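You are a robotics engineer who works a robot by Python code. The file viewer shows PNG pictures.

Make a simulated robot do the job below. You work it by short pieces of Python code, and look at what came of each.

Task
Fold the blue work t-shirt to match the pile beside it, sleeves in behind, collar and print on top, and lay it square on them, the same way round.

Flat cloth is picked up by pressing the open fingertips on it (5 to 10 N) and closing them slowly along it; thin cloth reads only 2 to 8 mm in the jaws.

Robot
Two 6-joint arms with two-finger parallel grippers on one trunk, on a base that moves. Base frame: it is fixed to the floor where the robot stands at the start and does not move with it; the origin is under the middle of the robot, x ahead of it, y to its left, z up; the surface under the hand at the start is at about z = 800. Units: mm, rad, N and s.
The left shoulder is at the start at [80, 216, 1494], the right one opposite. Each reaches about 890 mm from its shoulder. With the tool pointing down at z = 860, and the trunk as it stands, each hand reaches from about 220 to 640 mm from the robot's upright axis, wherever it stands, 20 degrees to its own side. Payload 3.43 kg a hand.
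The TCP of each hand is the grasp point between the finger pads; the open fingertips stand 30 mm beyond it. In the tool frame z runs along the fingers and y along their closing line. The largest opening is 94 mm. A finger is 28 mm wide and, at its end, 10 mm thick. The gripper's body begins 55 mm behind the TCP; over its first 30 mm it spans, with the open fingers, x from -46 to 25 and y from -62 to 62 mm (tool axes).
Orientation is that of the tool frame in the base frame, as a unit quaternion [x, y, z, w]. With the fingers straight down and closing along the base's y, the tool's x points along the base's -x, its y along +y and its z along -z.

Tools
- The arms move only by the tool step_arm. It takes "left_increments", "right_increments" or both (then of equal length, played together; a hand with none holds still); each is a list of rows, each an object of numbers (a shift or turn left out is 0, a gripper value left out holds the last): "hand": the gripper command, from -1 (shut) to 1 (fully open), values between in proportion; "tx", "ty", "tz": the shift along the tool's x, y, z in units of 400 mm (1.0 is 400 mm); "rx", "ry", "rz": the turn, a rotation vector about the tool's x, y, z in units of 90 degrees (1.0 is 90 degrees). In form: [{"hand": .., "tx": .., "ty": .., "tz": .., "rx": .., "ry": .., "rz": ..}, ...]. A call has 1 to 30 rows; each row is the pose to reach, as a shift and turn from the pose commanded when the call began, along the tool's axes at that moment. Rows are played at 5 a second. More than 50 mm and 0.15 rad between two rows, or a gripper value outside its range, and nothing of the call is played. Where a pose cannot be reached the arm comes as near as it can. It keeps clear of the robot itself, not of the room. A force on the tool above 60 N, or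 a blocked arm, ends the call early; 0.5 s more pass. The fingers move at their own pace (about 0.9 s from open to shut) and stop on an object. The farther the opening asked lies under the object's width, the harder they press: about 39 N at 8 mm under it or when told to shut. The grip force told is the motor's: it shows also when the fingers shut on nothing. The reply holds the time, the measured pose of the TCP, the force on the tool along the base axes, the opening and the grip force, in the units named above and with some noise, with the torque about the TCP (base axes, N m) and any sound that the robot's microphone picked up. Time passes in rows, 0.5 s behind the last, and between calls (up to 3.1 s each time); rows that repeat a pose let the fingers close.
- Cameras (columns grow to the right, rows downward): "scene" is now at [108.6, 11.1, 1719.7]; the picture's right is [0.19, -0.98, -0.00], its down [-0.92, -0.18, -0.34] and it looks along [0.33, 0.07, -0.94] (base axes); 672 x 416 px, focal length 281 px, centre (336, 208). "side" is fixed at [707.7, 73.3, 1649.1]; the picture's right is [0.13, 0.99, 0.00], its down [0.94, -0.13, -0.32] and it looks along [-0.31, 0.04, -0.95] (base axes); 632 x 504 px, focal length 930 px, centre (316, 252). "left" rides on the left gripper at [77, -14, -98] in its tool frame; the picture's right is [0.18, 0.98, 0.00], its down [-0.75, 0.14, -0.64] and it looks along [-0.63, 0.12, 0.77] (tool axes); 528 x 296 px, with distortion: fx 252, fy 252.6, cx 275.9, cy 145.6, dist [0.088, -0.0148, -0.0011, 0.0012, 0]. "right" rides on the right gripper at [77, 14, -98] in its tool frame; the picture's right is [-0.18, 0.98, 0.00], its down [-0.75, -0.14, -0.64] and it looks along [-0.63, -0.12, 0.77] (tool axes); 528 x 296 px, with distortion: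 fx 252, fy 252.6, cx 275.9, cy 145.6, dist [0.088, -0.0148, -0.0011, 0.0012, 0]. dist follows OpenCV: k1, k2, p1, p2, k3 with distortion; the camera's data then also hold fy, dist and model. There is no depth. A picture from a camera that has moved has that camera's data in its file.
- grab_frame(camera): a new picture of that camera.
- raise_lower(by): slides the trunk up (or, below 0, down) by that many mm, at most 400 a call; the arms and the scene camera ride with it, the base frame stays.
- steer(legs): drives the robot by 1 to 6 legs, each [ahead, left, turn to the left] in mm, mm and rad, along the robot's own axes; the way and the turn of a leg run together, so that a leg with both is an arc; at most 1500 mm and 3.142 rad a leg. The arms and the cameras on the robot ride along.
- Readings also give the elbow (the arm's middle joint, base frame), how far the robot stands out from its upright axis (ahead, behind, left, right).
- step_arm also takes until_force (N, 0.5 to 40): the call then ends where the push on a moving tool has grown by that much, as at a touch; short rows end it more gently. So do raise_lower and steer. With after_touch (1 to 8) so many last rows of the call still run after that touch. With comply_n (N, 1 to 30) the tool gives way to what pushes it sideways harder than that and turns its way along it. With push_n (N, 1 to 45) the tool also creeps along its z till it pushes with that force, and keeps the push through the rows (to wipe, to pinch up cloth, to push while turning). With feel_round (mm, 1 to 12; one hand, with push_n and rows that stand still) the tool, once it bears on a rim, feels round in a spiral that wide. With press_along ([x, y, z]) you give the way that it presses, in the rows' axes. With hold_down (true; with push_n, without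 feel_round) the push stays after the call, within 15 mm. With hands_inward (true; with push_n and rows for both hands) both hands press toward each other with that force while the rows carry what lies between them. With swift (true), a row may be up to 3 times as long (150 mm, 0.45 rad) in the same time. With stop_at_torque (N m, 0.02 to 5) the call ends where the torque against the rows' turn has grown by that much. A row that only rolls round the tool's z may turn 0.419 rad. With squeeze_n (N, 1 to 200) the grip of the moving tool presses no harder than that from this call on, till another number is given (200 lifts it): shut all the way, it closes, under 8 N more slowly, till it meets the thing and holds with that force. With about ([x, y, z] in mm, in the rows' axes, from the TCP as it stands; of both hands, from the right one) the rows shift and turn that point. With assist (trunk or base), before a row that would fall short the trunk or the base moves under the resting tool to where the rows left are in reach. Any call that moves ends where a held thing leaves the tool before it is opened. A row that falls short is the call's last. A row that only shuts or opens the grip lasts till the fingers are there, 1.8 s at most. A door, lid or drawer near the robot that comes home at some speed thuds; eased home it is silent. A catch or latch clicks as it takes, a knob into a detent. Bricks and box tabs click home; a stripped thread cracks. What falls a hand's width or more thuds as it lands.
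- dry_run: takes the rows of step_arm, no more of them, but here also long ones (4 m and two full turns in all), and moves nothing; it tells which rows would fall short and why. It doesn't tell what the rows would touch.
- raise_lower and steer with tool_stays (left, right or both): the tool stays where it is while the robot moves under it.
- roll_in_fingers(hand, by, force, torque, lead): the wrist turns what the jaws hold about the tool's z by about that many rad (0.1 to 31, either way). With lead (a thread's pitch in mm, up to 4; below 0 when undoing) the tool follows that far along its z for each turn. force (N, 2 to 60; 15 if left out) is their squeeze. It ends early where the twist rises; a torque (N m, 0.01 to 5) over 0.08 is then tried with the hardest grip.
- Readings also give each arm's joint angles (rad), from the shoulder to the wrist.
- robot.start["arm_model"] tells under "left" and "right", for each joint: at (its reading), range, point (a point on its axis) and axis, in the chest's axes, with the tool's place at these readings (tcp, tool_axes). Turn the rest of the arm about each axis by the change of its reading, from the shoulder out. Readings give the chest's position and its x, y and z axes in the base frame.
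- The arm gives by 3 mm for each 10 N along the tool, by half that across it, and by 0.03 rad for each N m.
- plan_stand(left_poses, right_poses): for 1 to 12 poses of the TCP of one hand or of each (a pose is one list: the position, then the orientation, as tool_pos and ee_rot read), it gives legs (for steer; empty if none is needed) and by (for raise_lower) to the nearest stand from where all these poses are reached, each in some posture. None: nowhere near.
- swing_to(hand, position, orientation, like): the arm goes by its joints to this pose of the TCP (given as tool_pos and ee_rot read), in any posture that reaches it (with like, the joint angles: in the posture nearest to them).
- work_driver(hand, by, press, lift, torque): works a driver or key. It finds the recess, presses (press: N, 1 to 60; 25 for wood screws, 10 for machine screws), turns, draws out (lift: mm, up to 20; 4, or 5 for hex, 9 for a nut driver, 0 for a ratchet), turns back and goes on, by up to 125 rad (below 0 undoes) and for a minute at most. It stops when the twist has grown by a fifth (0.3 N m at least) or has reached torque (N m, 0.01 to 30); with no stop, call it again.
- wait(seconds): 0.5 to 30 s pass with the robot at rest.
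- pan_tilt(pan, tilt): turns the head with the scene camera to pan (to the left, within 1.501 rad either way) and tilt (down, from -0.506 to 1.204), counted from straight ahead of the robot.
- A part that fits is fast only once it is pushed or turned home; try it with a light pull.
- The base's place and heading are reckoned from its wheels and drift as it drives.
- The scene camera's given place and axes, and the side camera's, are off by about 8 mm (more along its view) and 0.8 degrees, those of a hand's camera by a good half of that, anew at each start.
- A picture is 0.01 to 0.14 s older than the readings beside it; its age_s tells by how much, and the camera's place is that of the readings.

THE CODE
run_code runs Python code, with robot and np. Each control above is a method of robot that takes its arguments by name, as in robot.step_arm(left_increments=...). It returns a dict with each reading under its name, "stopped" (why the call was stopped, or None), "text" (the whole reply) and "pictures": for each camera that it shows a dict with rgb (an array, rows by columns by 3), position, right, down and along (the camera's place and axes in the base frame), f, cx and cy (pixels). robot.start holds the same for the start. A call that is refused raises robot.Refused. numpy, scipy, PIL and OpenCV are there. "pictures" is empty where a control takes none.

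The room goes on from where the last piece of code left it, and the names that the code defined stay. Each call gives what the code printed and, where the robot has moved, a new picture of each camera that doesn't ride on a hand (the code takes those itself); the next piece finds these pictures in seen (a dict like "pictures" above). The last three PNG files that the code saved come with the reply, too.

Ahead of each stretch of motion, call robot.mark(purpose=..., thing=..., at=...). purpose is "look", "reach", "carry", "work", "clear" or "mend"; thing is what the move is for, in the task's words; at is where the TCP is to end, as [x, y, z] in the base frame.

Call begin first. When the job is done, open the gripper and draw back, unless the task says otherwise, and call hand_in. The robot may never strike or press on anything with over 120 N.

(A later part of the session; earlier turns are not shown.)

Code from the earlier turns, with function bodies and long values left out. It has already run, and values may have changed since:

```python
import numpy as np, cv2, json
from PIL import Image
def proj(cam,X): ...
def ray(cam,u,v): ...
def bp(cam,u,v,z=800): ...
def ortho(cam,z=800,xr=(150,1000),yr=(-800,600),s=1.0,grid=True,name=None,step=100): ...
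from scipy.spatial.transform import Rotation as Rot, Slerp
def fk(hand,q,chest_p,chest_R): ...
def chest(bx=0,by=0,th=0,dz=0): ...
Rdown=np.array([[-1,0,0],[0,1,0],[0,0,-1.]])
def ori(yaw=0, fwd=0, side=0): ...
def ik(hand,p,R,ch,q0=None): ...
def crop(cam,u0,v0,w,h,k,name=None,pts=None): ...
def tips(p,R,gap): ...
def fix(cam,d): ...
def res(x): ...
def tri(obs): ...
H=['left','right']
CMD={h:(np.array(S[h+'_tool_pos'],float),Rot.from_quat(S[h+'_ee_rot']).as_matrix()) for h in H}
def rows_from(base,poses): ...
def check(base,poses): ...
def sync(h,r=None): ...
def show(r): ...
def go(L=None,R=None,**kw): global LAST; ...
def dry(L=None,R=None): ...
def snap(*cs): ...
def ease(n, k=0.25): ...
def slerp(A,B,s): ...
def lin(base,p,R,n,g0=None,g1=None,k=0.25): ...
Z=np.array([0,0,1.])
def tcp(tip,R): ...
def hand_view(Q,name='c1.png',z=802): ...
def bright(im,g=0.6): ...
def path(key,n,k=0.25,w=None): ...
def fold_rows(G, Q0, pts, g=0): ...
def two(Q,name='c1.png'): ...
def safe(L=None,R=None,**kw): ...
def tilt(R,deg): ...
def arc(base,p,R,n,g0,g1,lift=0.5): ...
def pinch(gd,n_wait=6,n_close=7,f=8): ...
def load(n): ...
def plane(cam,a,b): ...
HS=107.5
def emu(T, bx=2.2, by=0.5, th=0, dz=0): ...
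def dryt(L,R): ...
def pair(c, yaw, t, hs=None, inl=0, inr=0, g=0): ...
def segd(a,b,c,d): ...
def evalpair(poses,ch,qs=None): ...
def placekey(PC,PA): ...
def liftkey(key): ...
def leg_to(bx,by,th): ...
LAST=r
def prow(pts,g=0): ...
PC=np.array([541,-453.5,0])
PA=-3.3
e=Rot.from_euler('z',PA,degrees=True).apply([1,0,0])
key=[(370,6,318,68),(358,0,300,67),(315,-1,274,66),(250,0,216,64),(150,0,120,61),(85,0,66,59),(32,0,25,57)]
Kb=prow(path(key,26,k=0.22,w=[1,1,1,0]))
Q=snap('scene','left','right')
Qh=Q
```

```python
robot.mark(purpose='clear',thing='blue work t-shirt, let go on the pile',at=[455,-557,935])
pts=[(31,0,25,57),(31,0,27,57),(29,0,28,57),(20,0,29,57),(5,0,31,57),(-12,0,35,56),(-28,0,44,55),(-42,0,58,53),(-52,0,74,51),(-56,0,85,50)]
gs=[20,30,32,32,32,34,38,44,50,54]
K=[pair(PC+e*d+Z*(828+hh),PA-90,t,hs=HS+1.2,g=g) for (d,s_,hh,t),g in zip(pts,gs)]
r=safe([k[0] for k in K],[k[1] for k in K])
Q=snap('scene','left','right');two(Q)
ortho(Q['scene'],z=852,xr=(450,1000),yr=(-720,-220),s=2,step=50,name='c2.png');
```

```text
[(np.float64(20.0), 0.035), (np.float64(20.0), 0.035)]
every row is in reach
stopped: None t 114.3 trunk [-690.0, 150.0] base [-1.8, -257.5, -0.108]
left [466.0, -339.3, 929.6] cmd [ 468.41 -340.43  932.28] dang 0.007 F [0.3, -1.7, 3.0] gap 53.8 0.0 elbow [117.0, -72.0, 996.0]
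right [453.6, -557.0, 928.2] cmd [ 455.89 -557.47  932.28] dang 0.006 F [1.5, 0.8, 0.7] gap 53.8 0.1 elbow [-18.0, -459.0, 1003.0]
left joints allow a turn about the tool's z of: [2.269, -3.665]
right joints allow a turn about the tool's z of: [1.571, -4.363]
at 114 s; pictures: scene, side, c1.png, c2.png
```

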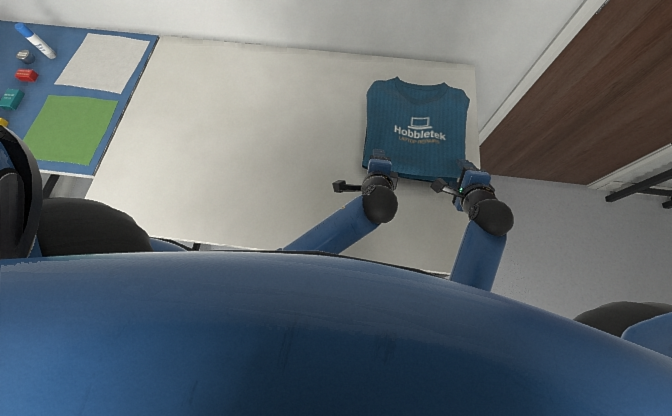

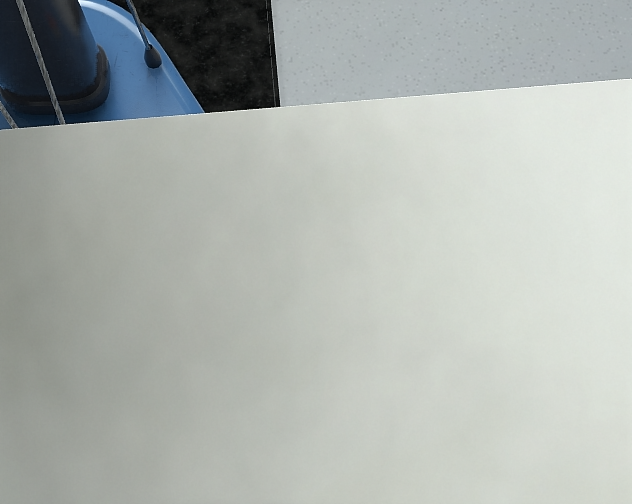

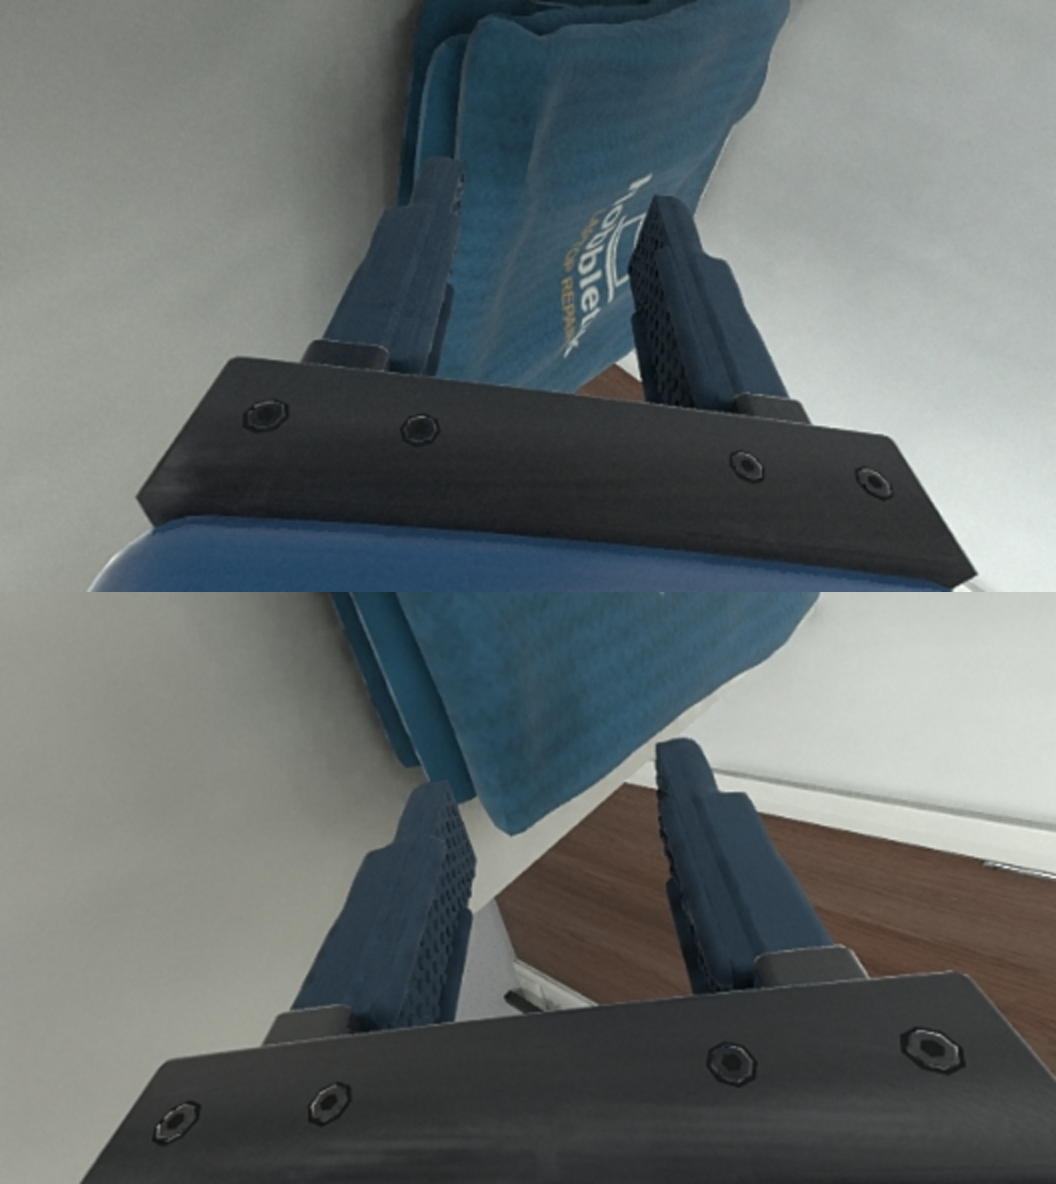

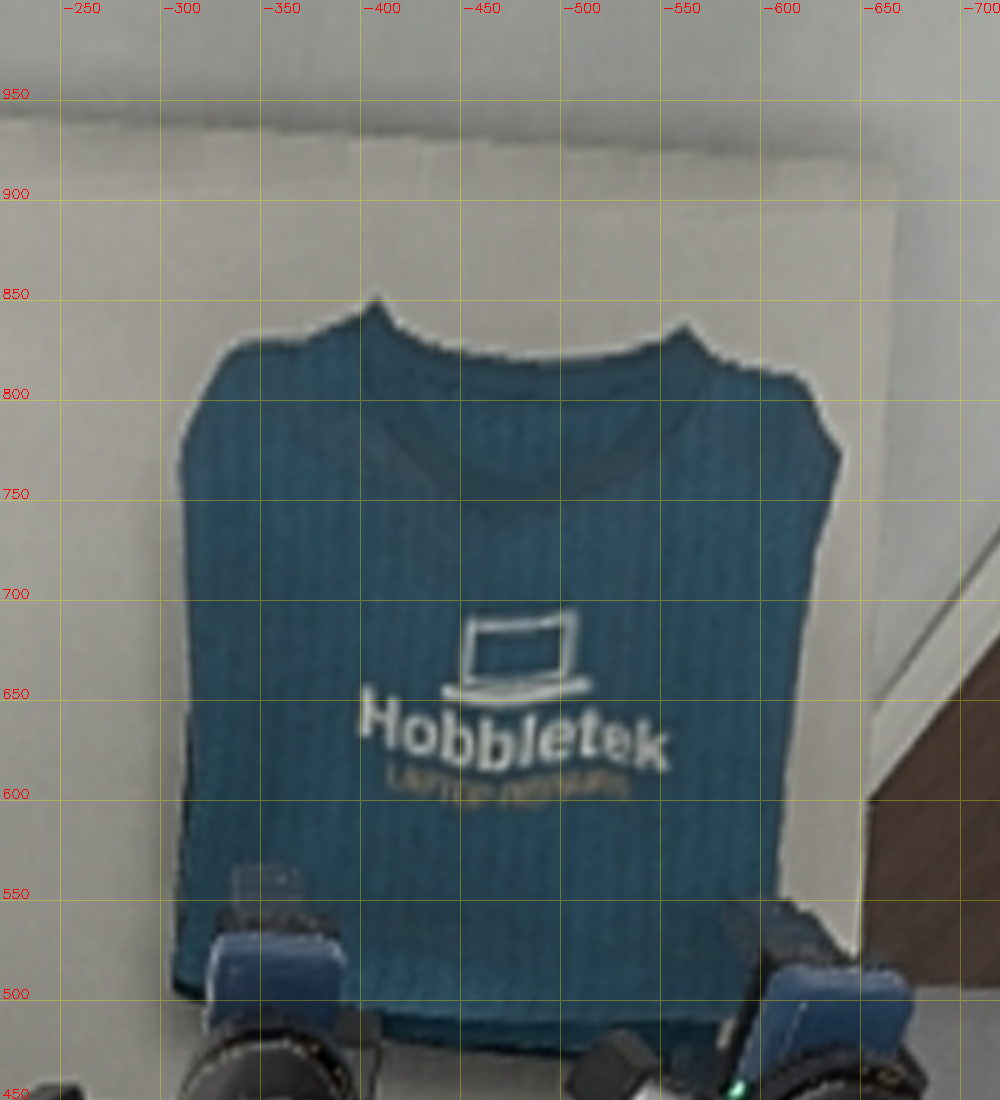

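```python
Q=snap('scene','left','right');Qr=Q
a=crop(Qh['scene'],345,55,140,135,6);b=crop(Q['scene'],345,55,140,135,6)
Image.fromarray(bright(np.hstack([a,b]),0.7)).save('c1.png')
Image.fromarray(bright(crop(Q['left'],170,0,250,200,5),0.55)).save('c2.png')
Image.fromarray(bright(crop(Q['right'],140,0,290,150,5),0.55)).save('c3.png')
```

```text
at 114 s; pictures: c1.png, c2.png, c3.png
```

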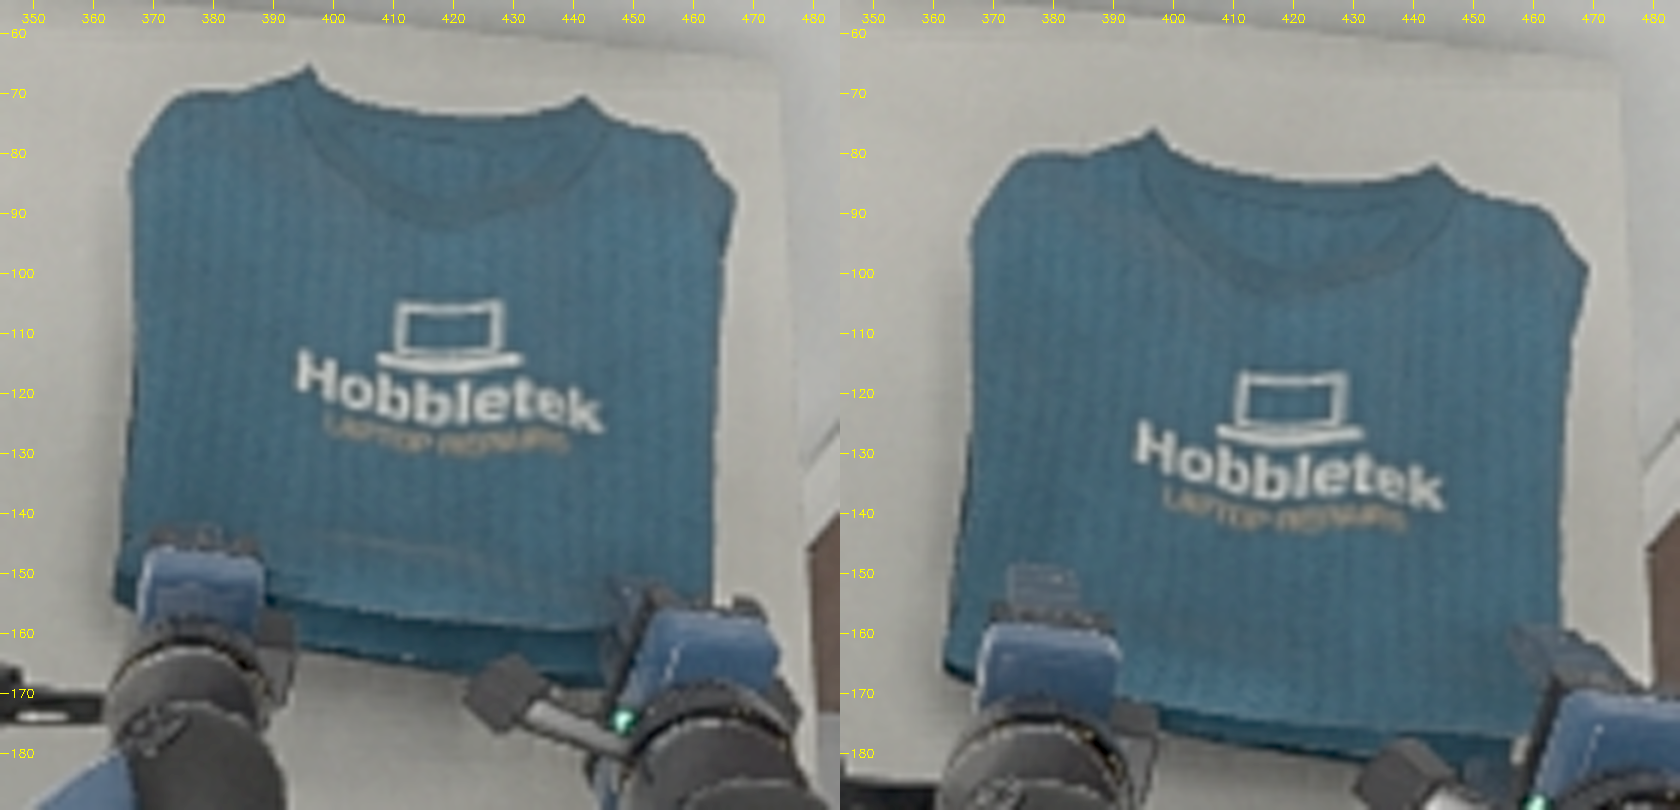

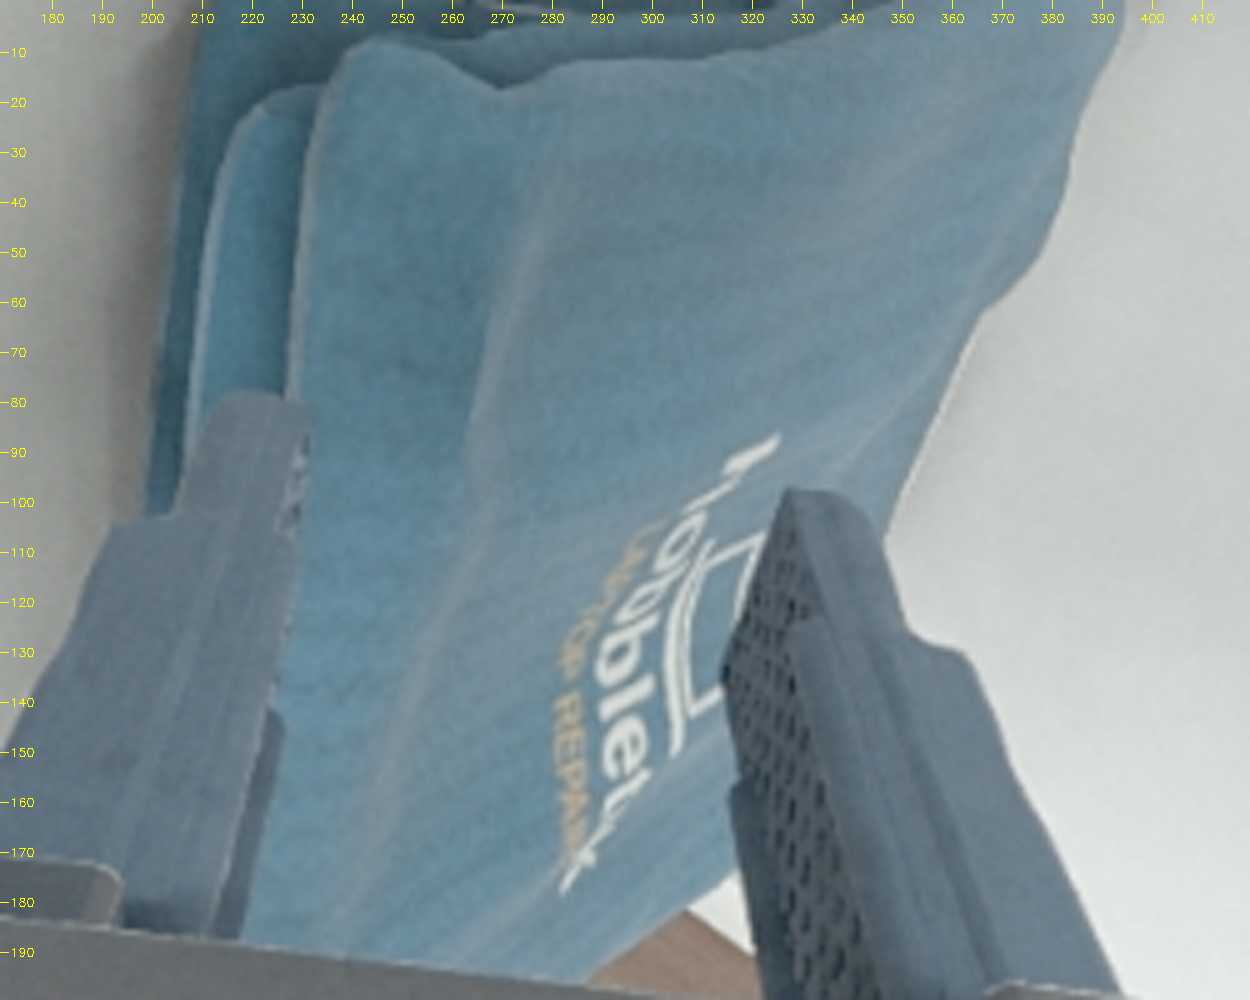

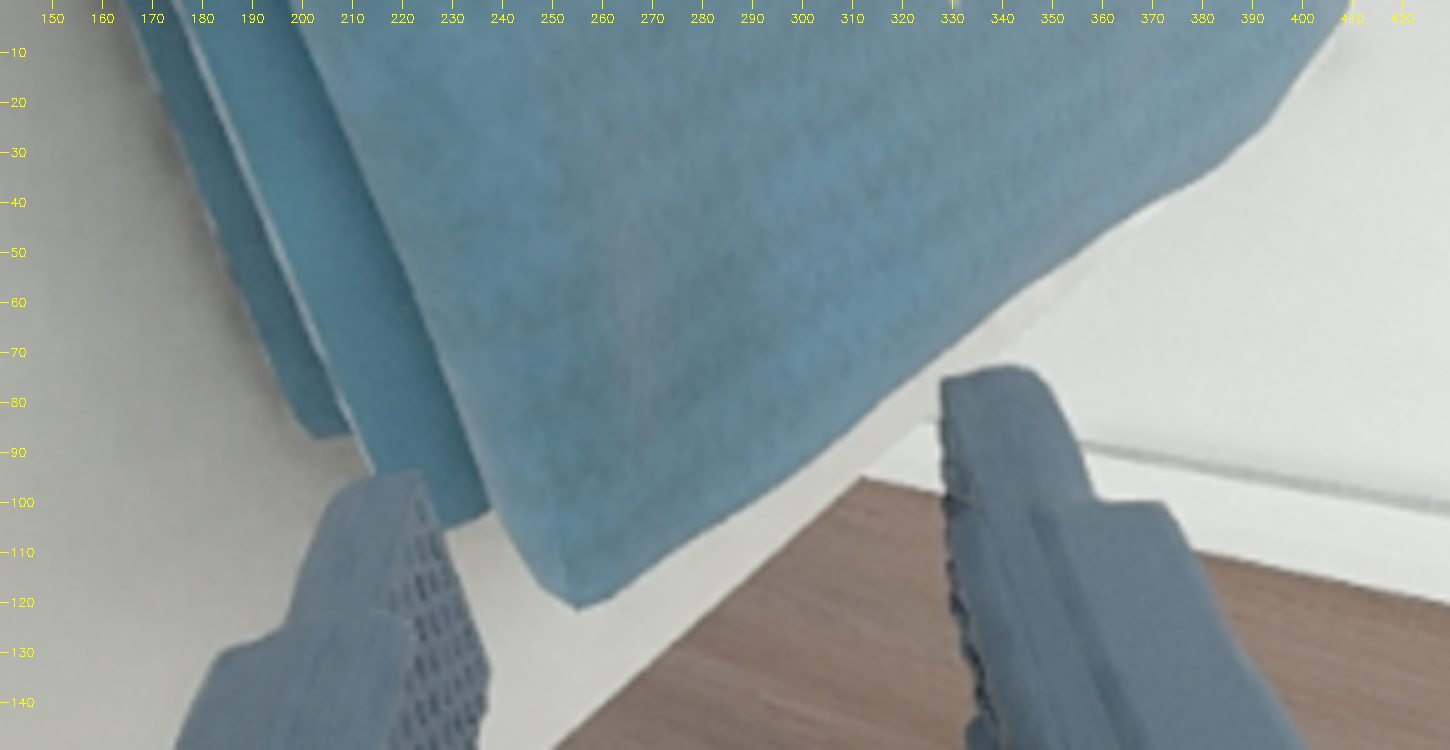

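```python
print(bp(Qh['scene'],363.3,154.5,812),bp(Qr['scene'],362,166,812))
print(bp(Qh['scene'],441.5,70.5,850),bp(Qr['scene'],443.7,82,850),bp(Qh['scene'],396,65.5,850),bp(Qr['scene'],396.8,76,850))
robot.mark(purpose='mend',thing='pile of shirts, push back to its place',at=[510,-542,837])
key=[(-56,85,50,HS+1.2,54),(-72,55,45,100,25),(-76,15,41,92,0),(-72,-10,40,90,0),(-58,-14,40,90,0)]
pts=list(path(key,9,k=0.3,w=[1,1,0,0,0]))+[(d,-14,40,90,0) for d in np.linspace(-58,-7,10)[1:]]
K=[pair(PC+e*d+Z*(828+hh),PA-90,t,hs=hs,g=g) for d,hh,t,hs,g in pts]
r=safe([k[0] for k in K],[k[1] for k in K])
Q=snap('scene','left','right');two(Q)
a=crop(Qh['scene'],345,55,140,135,6);b=crop(Q['scene'],345,55,140,135,6)
Image.fromarray(bright(np.hstack([a,b]),0.7)).save('c2.png')
```

```text
[ 568.95 -312.02  812.  ] [ 528.19 -309.8   812.  ]
[ 887.52 -558.28  850.  ] [ 838.58 -563.04  850.  ] [ 897.88 -405.82  850.  ] [ 852.36 -408.68  850.  ]
[(np.float64(17.2), 0.038), (np.float64(17.2), 0.038)]
every row is in reach
stopped: None t 118.3 trunk [-690.0, 150.0] base [-1.8, -257.5, -0.108]
left [516.4, -361.6, 835.0] cmd [ 519.94 -362.14  836.98] dang 0.011 F [-1.7, -0.7, 1.6] gap 0.0 30.9 elbow [159.0, -114.0, 1004.0]
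right [506.4, -541.3, 835.5] cmd [ 509.58 -541.84  836.98] dang 0.007 F [-0.8, 2.1, 6.2] gap 0.0 30.1 elbow [48.0, -479.0, 995.0]
left joints allow a turn about the tool's z of: [2.269, -3.665]
right joints allow a turn about the tool's z of: [1.571, -4.363]
at 118 s; pictures: scene, side, c1.png, c2.png
```

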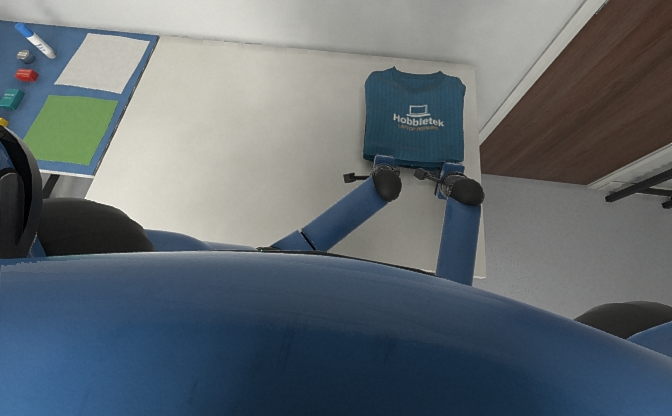

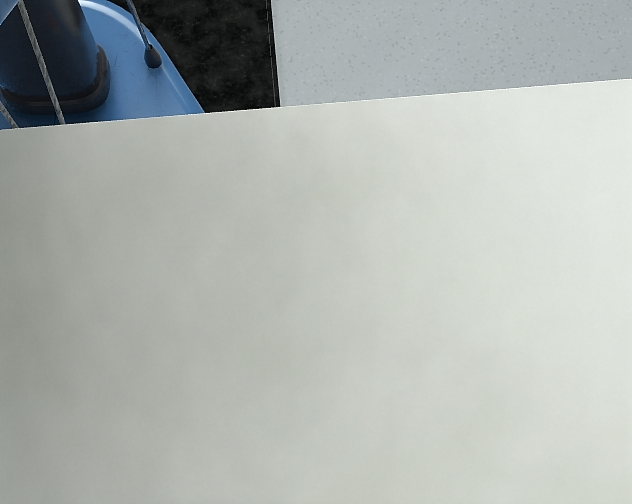

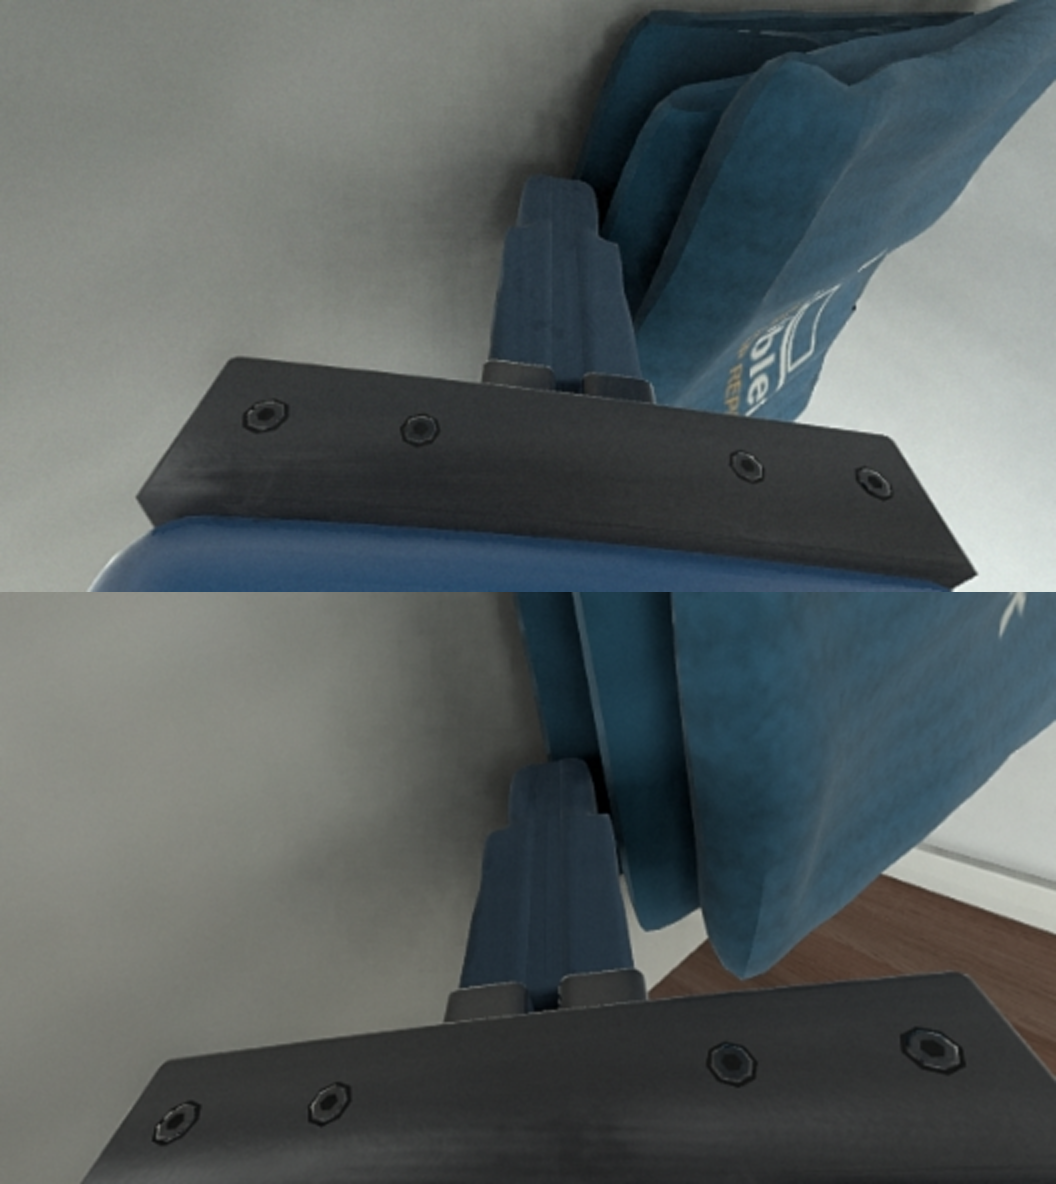

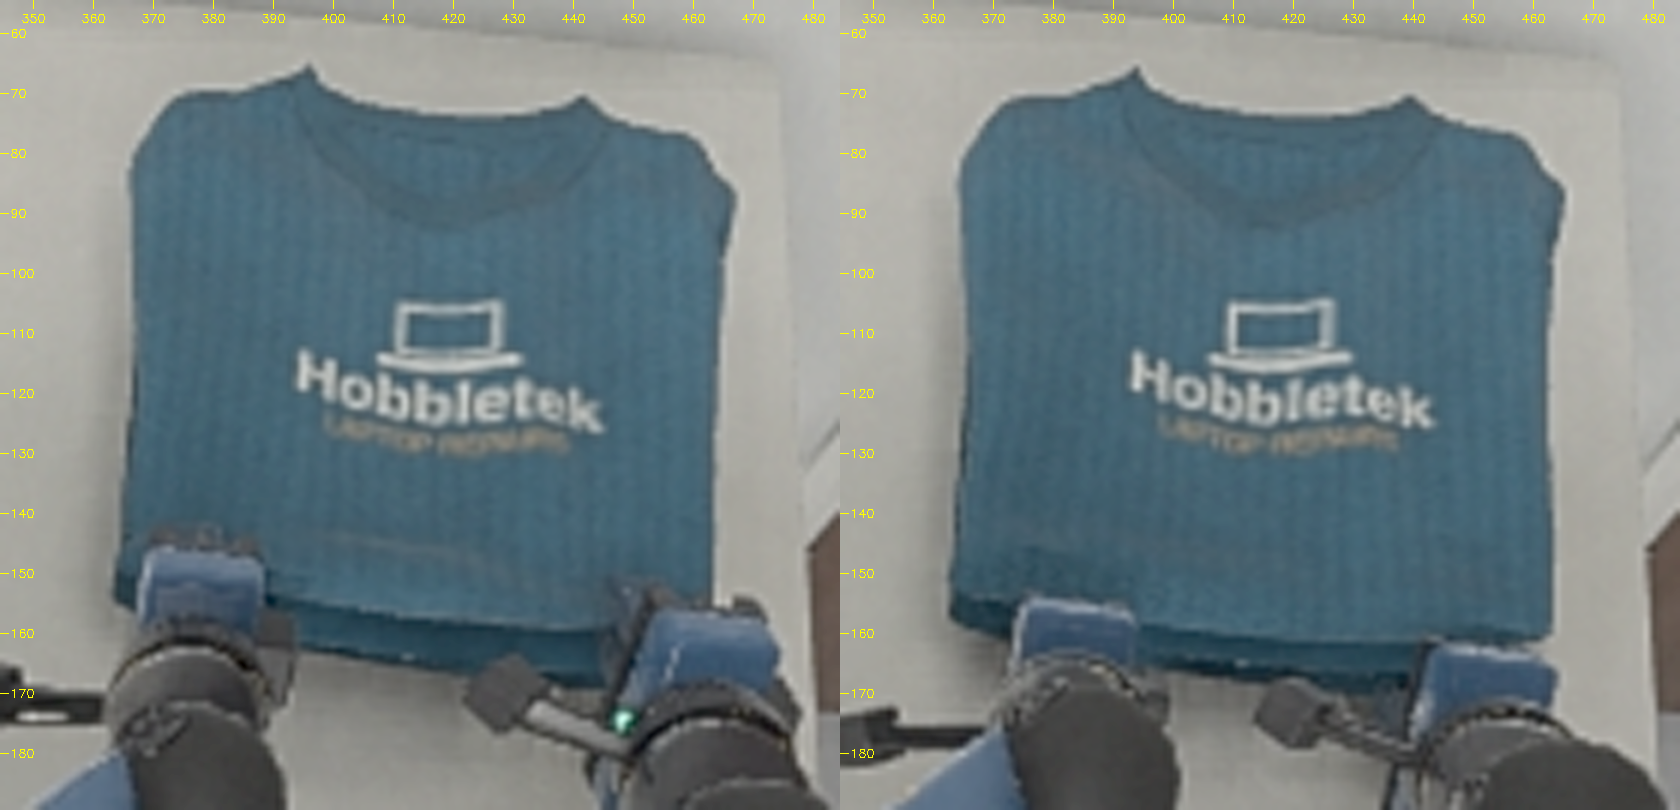

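```python
Q=snap('scene','left','right');Qp=Q
print(bp(Q['scene'],362.7,157,812),bp(Q['scene'],439.7,70.5,850),bp(Q['scene'],394,65.5,850))
pile0=np.array([(553,-324),(541,-440),(536,-593),(680,-603),(850,-616),(862,-600),(868,-562),(883,-550),(871,-480),(891,-404),(878,-385),(873,-343),(700,-331)],float)
def shift(p,dx=-3,dy=2,da=0.9):
    c=np.array([545,-455]);R2=Rot.from_euler('z',da,degrees=True).as_matrix()[:2,:2];return (p-c)@R2.T+c+[dx,dy]
def overlay(cam,z,name,poly):
    im=ortho(cam,z=z,xr=(480,950),yr=(-700,-240),s=2.2,step=50)
    cv2.polylines(im,[np.array([((-240-y)*2.2,(950-x)*2.2) for x,y in poly]).astype(np.int32)],True,(255,60,60),1)
    Image.fromarray(im).save(name)
overlay(Q['scene'],852,'c1.png',shift(pile0))
def hand_pose(tip,psi,t,g=0):
    Q_=Rot.from_euler('z',PA-90+psi,degrees=True).as_matrix()@Rot.from_euler('x',t,degrees=True).as_matrix()@Rdown
    return (tcp(tip,Q_),Q_,g)
b=LAST['robot x, y, heading']
for dz in (0,-60,-90,-120):
    L=[hand_pose([600,-250,880],-15,55),hand_pose([830,-270,848],-28,60),hand_pose([830,-310,848],-28,60)]
    R=[hand_pose([600,-660,880],8,55),hand_pose([818,-668,848],15,60),hand_pose([818,-628,848],15,60)]
    print(dz,dryt(emu(L,b[0],b[1],np.degrees(b[2]),dz),emu(R,b[0],b[1],np.degrees(b[2]),dz))[:330])
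```

```text
[ 559.54 -310.41  812.  ] [ 887.06 -552.35  850.  ] [ 897.36 -399.04  850.  ]
0 left hand would fall short: row 2, 3 (row 2: the arm is stretched; short by 5.0 mm and 0.0 rad; the last pose is in reach with the trunk moved by -150.0 mm; with assist the robot looks for a place from which the rows are in reach)
right hand would fall short: row 2, 3 (row 2: the arm is stretched; short by 42.0 mm and 0.035 rad;
-60 right hand would fall short: row 2 (row 2: the arm is stretched; short by 7.0 mm and 0.0 rad; another posture of the arm reaches the last pose; with assist the robot looks for a place from which the rows are in reach)
-90 every row is in reach
-120 every row is in reach
at 118 s; pictures: scene, side, c1.png
```

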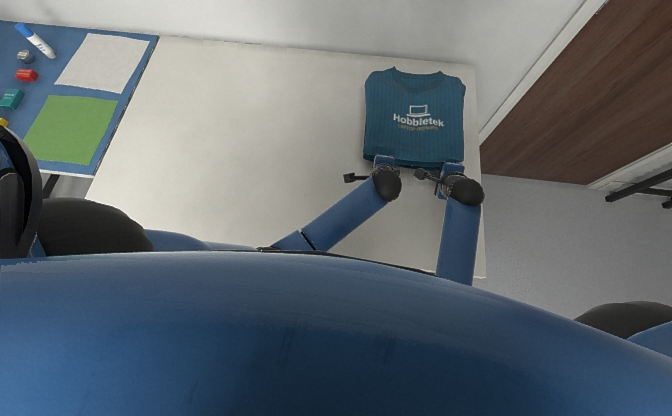

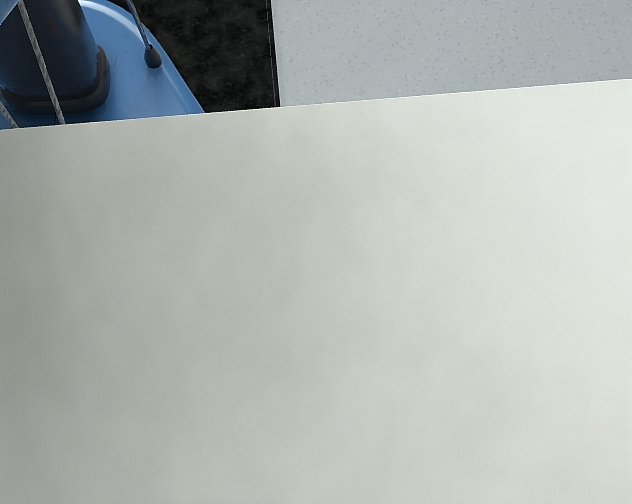

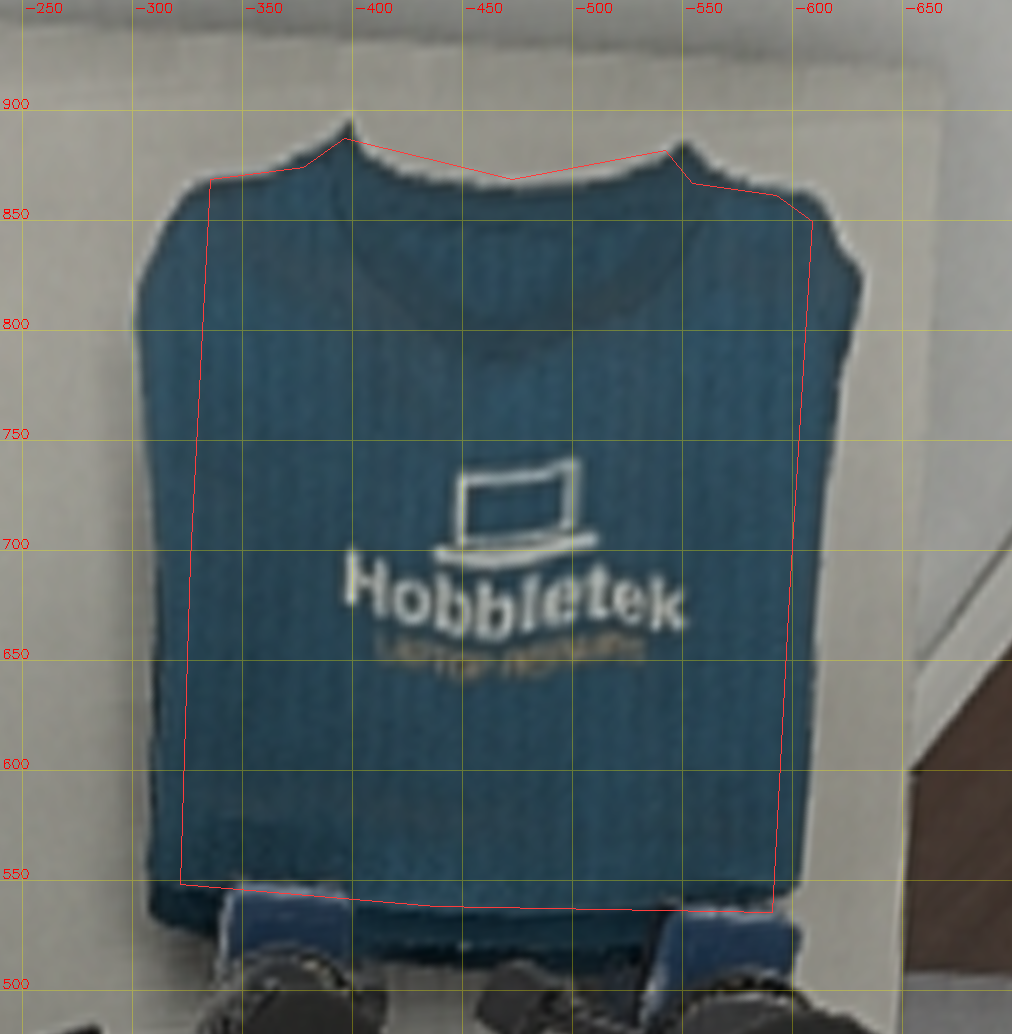

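```python
robot.mark(purpose='reach',thing='blue work t-shirt, sides of the shoulders',at=[795,-668,863])
def tipof(h): return CMD[h][0]+30*CMD[h][1][:,2]
tl,tr=tipof('left'),tipof('right');print(tl,tr)
key=[(*tl,0,40,*tr,0,40),(*(tl+[-18,3,14]),0,41,*(tr+[-18,-3,14]),0,41),(tl[0]-14,-335,875,-5,45,tr[0]-14,-575,875,3,45),(590,-280,925,-15,52,580,-640,925,9,52),(720,-262,950,-26,59,710,-672,950,14,59)]
pts=path(key,14,k=0.3,w=[1,1,1,0,0,0,0,0,0,0])
L=[hand_pose(p[:3],p[3],p[4]) for p in pts];R=[hand_pose(p[5:8],p[8],p[9]) for p in pts]
r=safe(L,R)
if r:
    z0={h:r[h+'_tool_pos'][2] for h in H}
    r=robot.raise_lower(by=-95);LAST=r
    for h in H: CMD[h]=(CMD[h][0]+Z*(r[h+'_tool_pos'][2]-z0[h]),CMD[h][1])
    show(r)
    Q=snap('scene','left','right');Qa=Q;two(Q)
```

```text
[ 539.19 -363.25  814.  ] [ 528.83 -542.95  814.  ]
[(np.float64(31.9), 0.067), (np.float64(33.3), 0.051)]
every row is in reach
stopped: None t 122.0 trunk [-690.0, 150.0] base [-1.8, -257.5, -0.108]
left [695.5, -249.7, 963.4] cmd [ 697.57 -249.42  965.45] dang 0.006 F [-0.1, -4.9, 4.5] gap 0.0 30.2 elbow [225.0, -83.0, 1017.0]
right [681.2, -678.1, 961.2] cmd [ 684.73 -676.77  965.45] dang 0.004 F [2.4, 2.3, 2.7] gap 0.0 29.9 elbow [213.0, -562.0, 1040.0]
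left joints allow a turn about the tool's z of: [1.047, -4.887]
right joints allow a turn about the tool's z of: [2.269, -3.665]
stopped: None t 123.7 trunk [-595.0, 245.0] base [-1.8, -257.5, -0.108]
left [695.2, -249.8, 868.5] cmd [ 697.57 -249.42  870.55] dang 0.008 F [0.3, -1.5, 3.7] gap 0.0 30.2 elbow [226.0, -83.0, 922.0]
right [681.2, -677.5, 867.4] cmd [ 684.73 -676.77  871.65] dang 0.007 F [3.7, 1.9, 0.6] gap 0.0 30.0 elbow [214.0, -562.0, 946.0]
at 124 s; pictures: scene, side, c1.png
```

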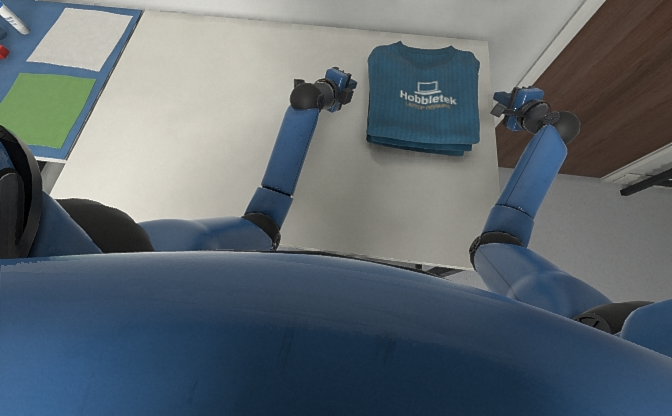

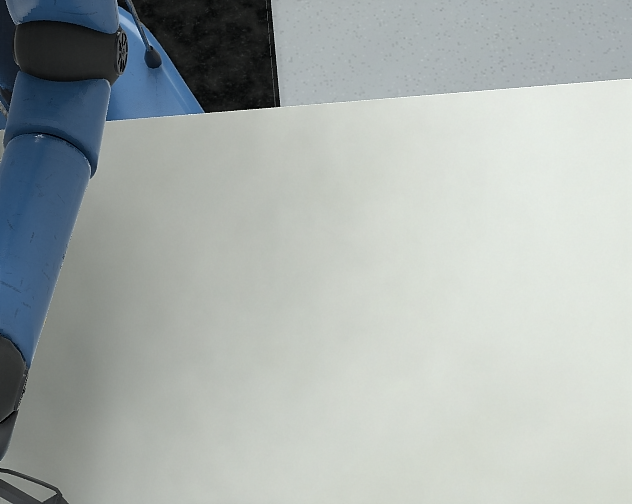

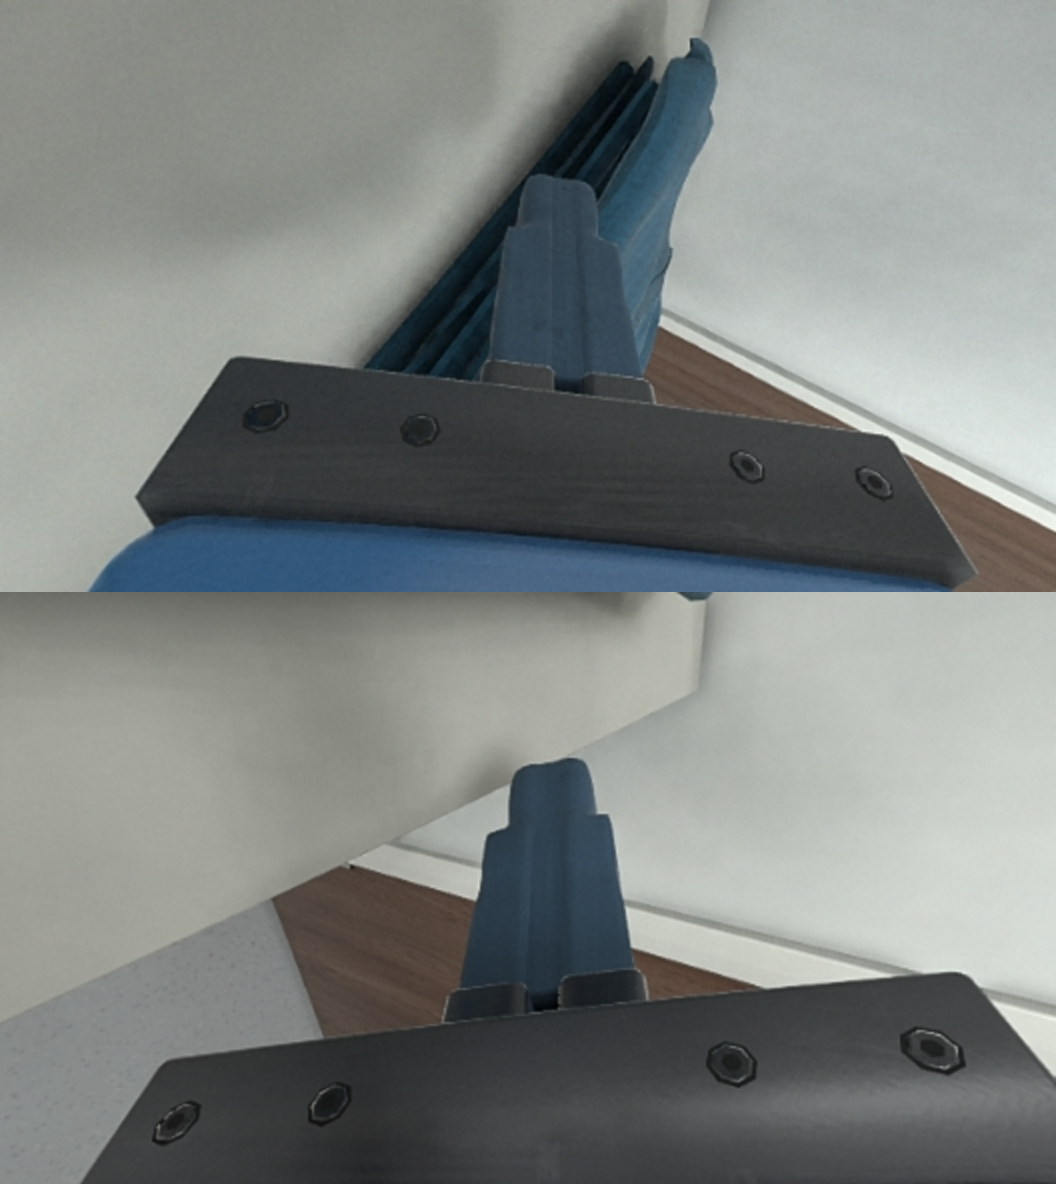

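```python
c=Qa['left']
pts=[(x,-308,z) for x in (760,800,840) for z in (820,830,840,850,860,870)]
im=bright(crop(c,230,0,150,170,8,pts=pts),0.55);Image.fromarray(im).save('c1.png')
print(proj(c,np.array(pts,float)).round())
overlay(Qa['scene'],850,'c2.png',shift(pile0))
# heights of both shoulder corners from the two trunk heights and the hand pictures
Image.fromarray(bright(crop(Qa['scene'],355,30,140,135,8),0.7)).save('c3.png')
```

```text
[[275.  84.]
 [285.  88.]
 [295.  93.]
 [306.  98.]
 [317. 103.]
 [328. 108.]
 [299.  51.]
 [309.  55.]
 [319.  59.]
 [329.  63.]
 [340.  68.]
 [351.  72.]
 [321.  21.]
 [330.  25.]
 [340.  28.]
 [351.  32.]
 [361.  35.]
 [372.  39.]]
at 124 s; pictures: c1.png, c2.png, c3.png
```

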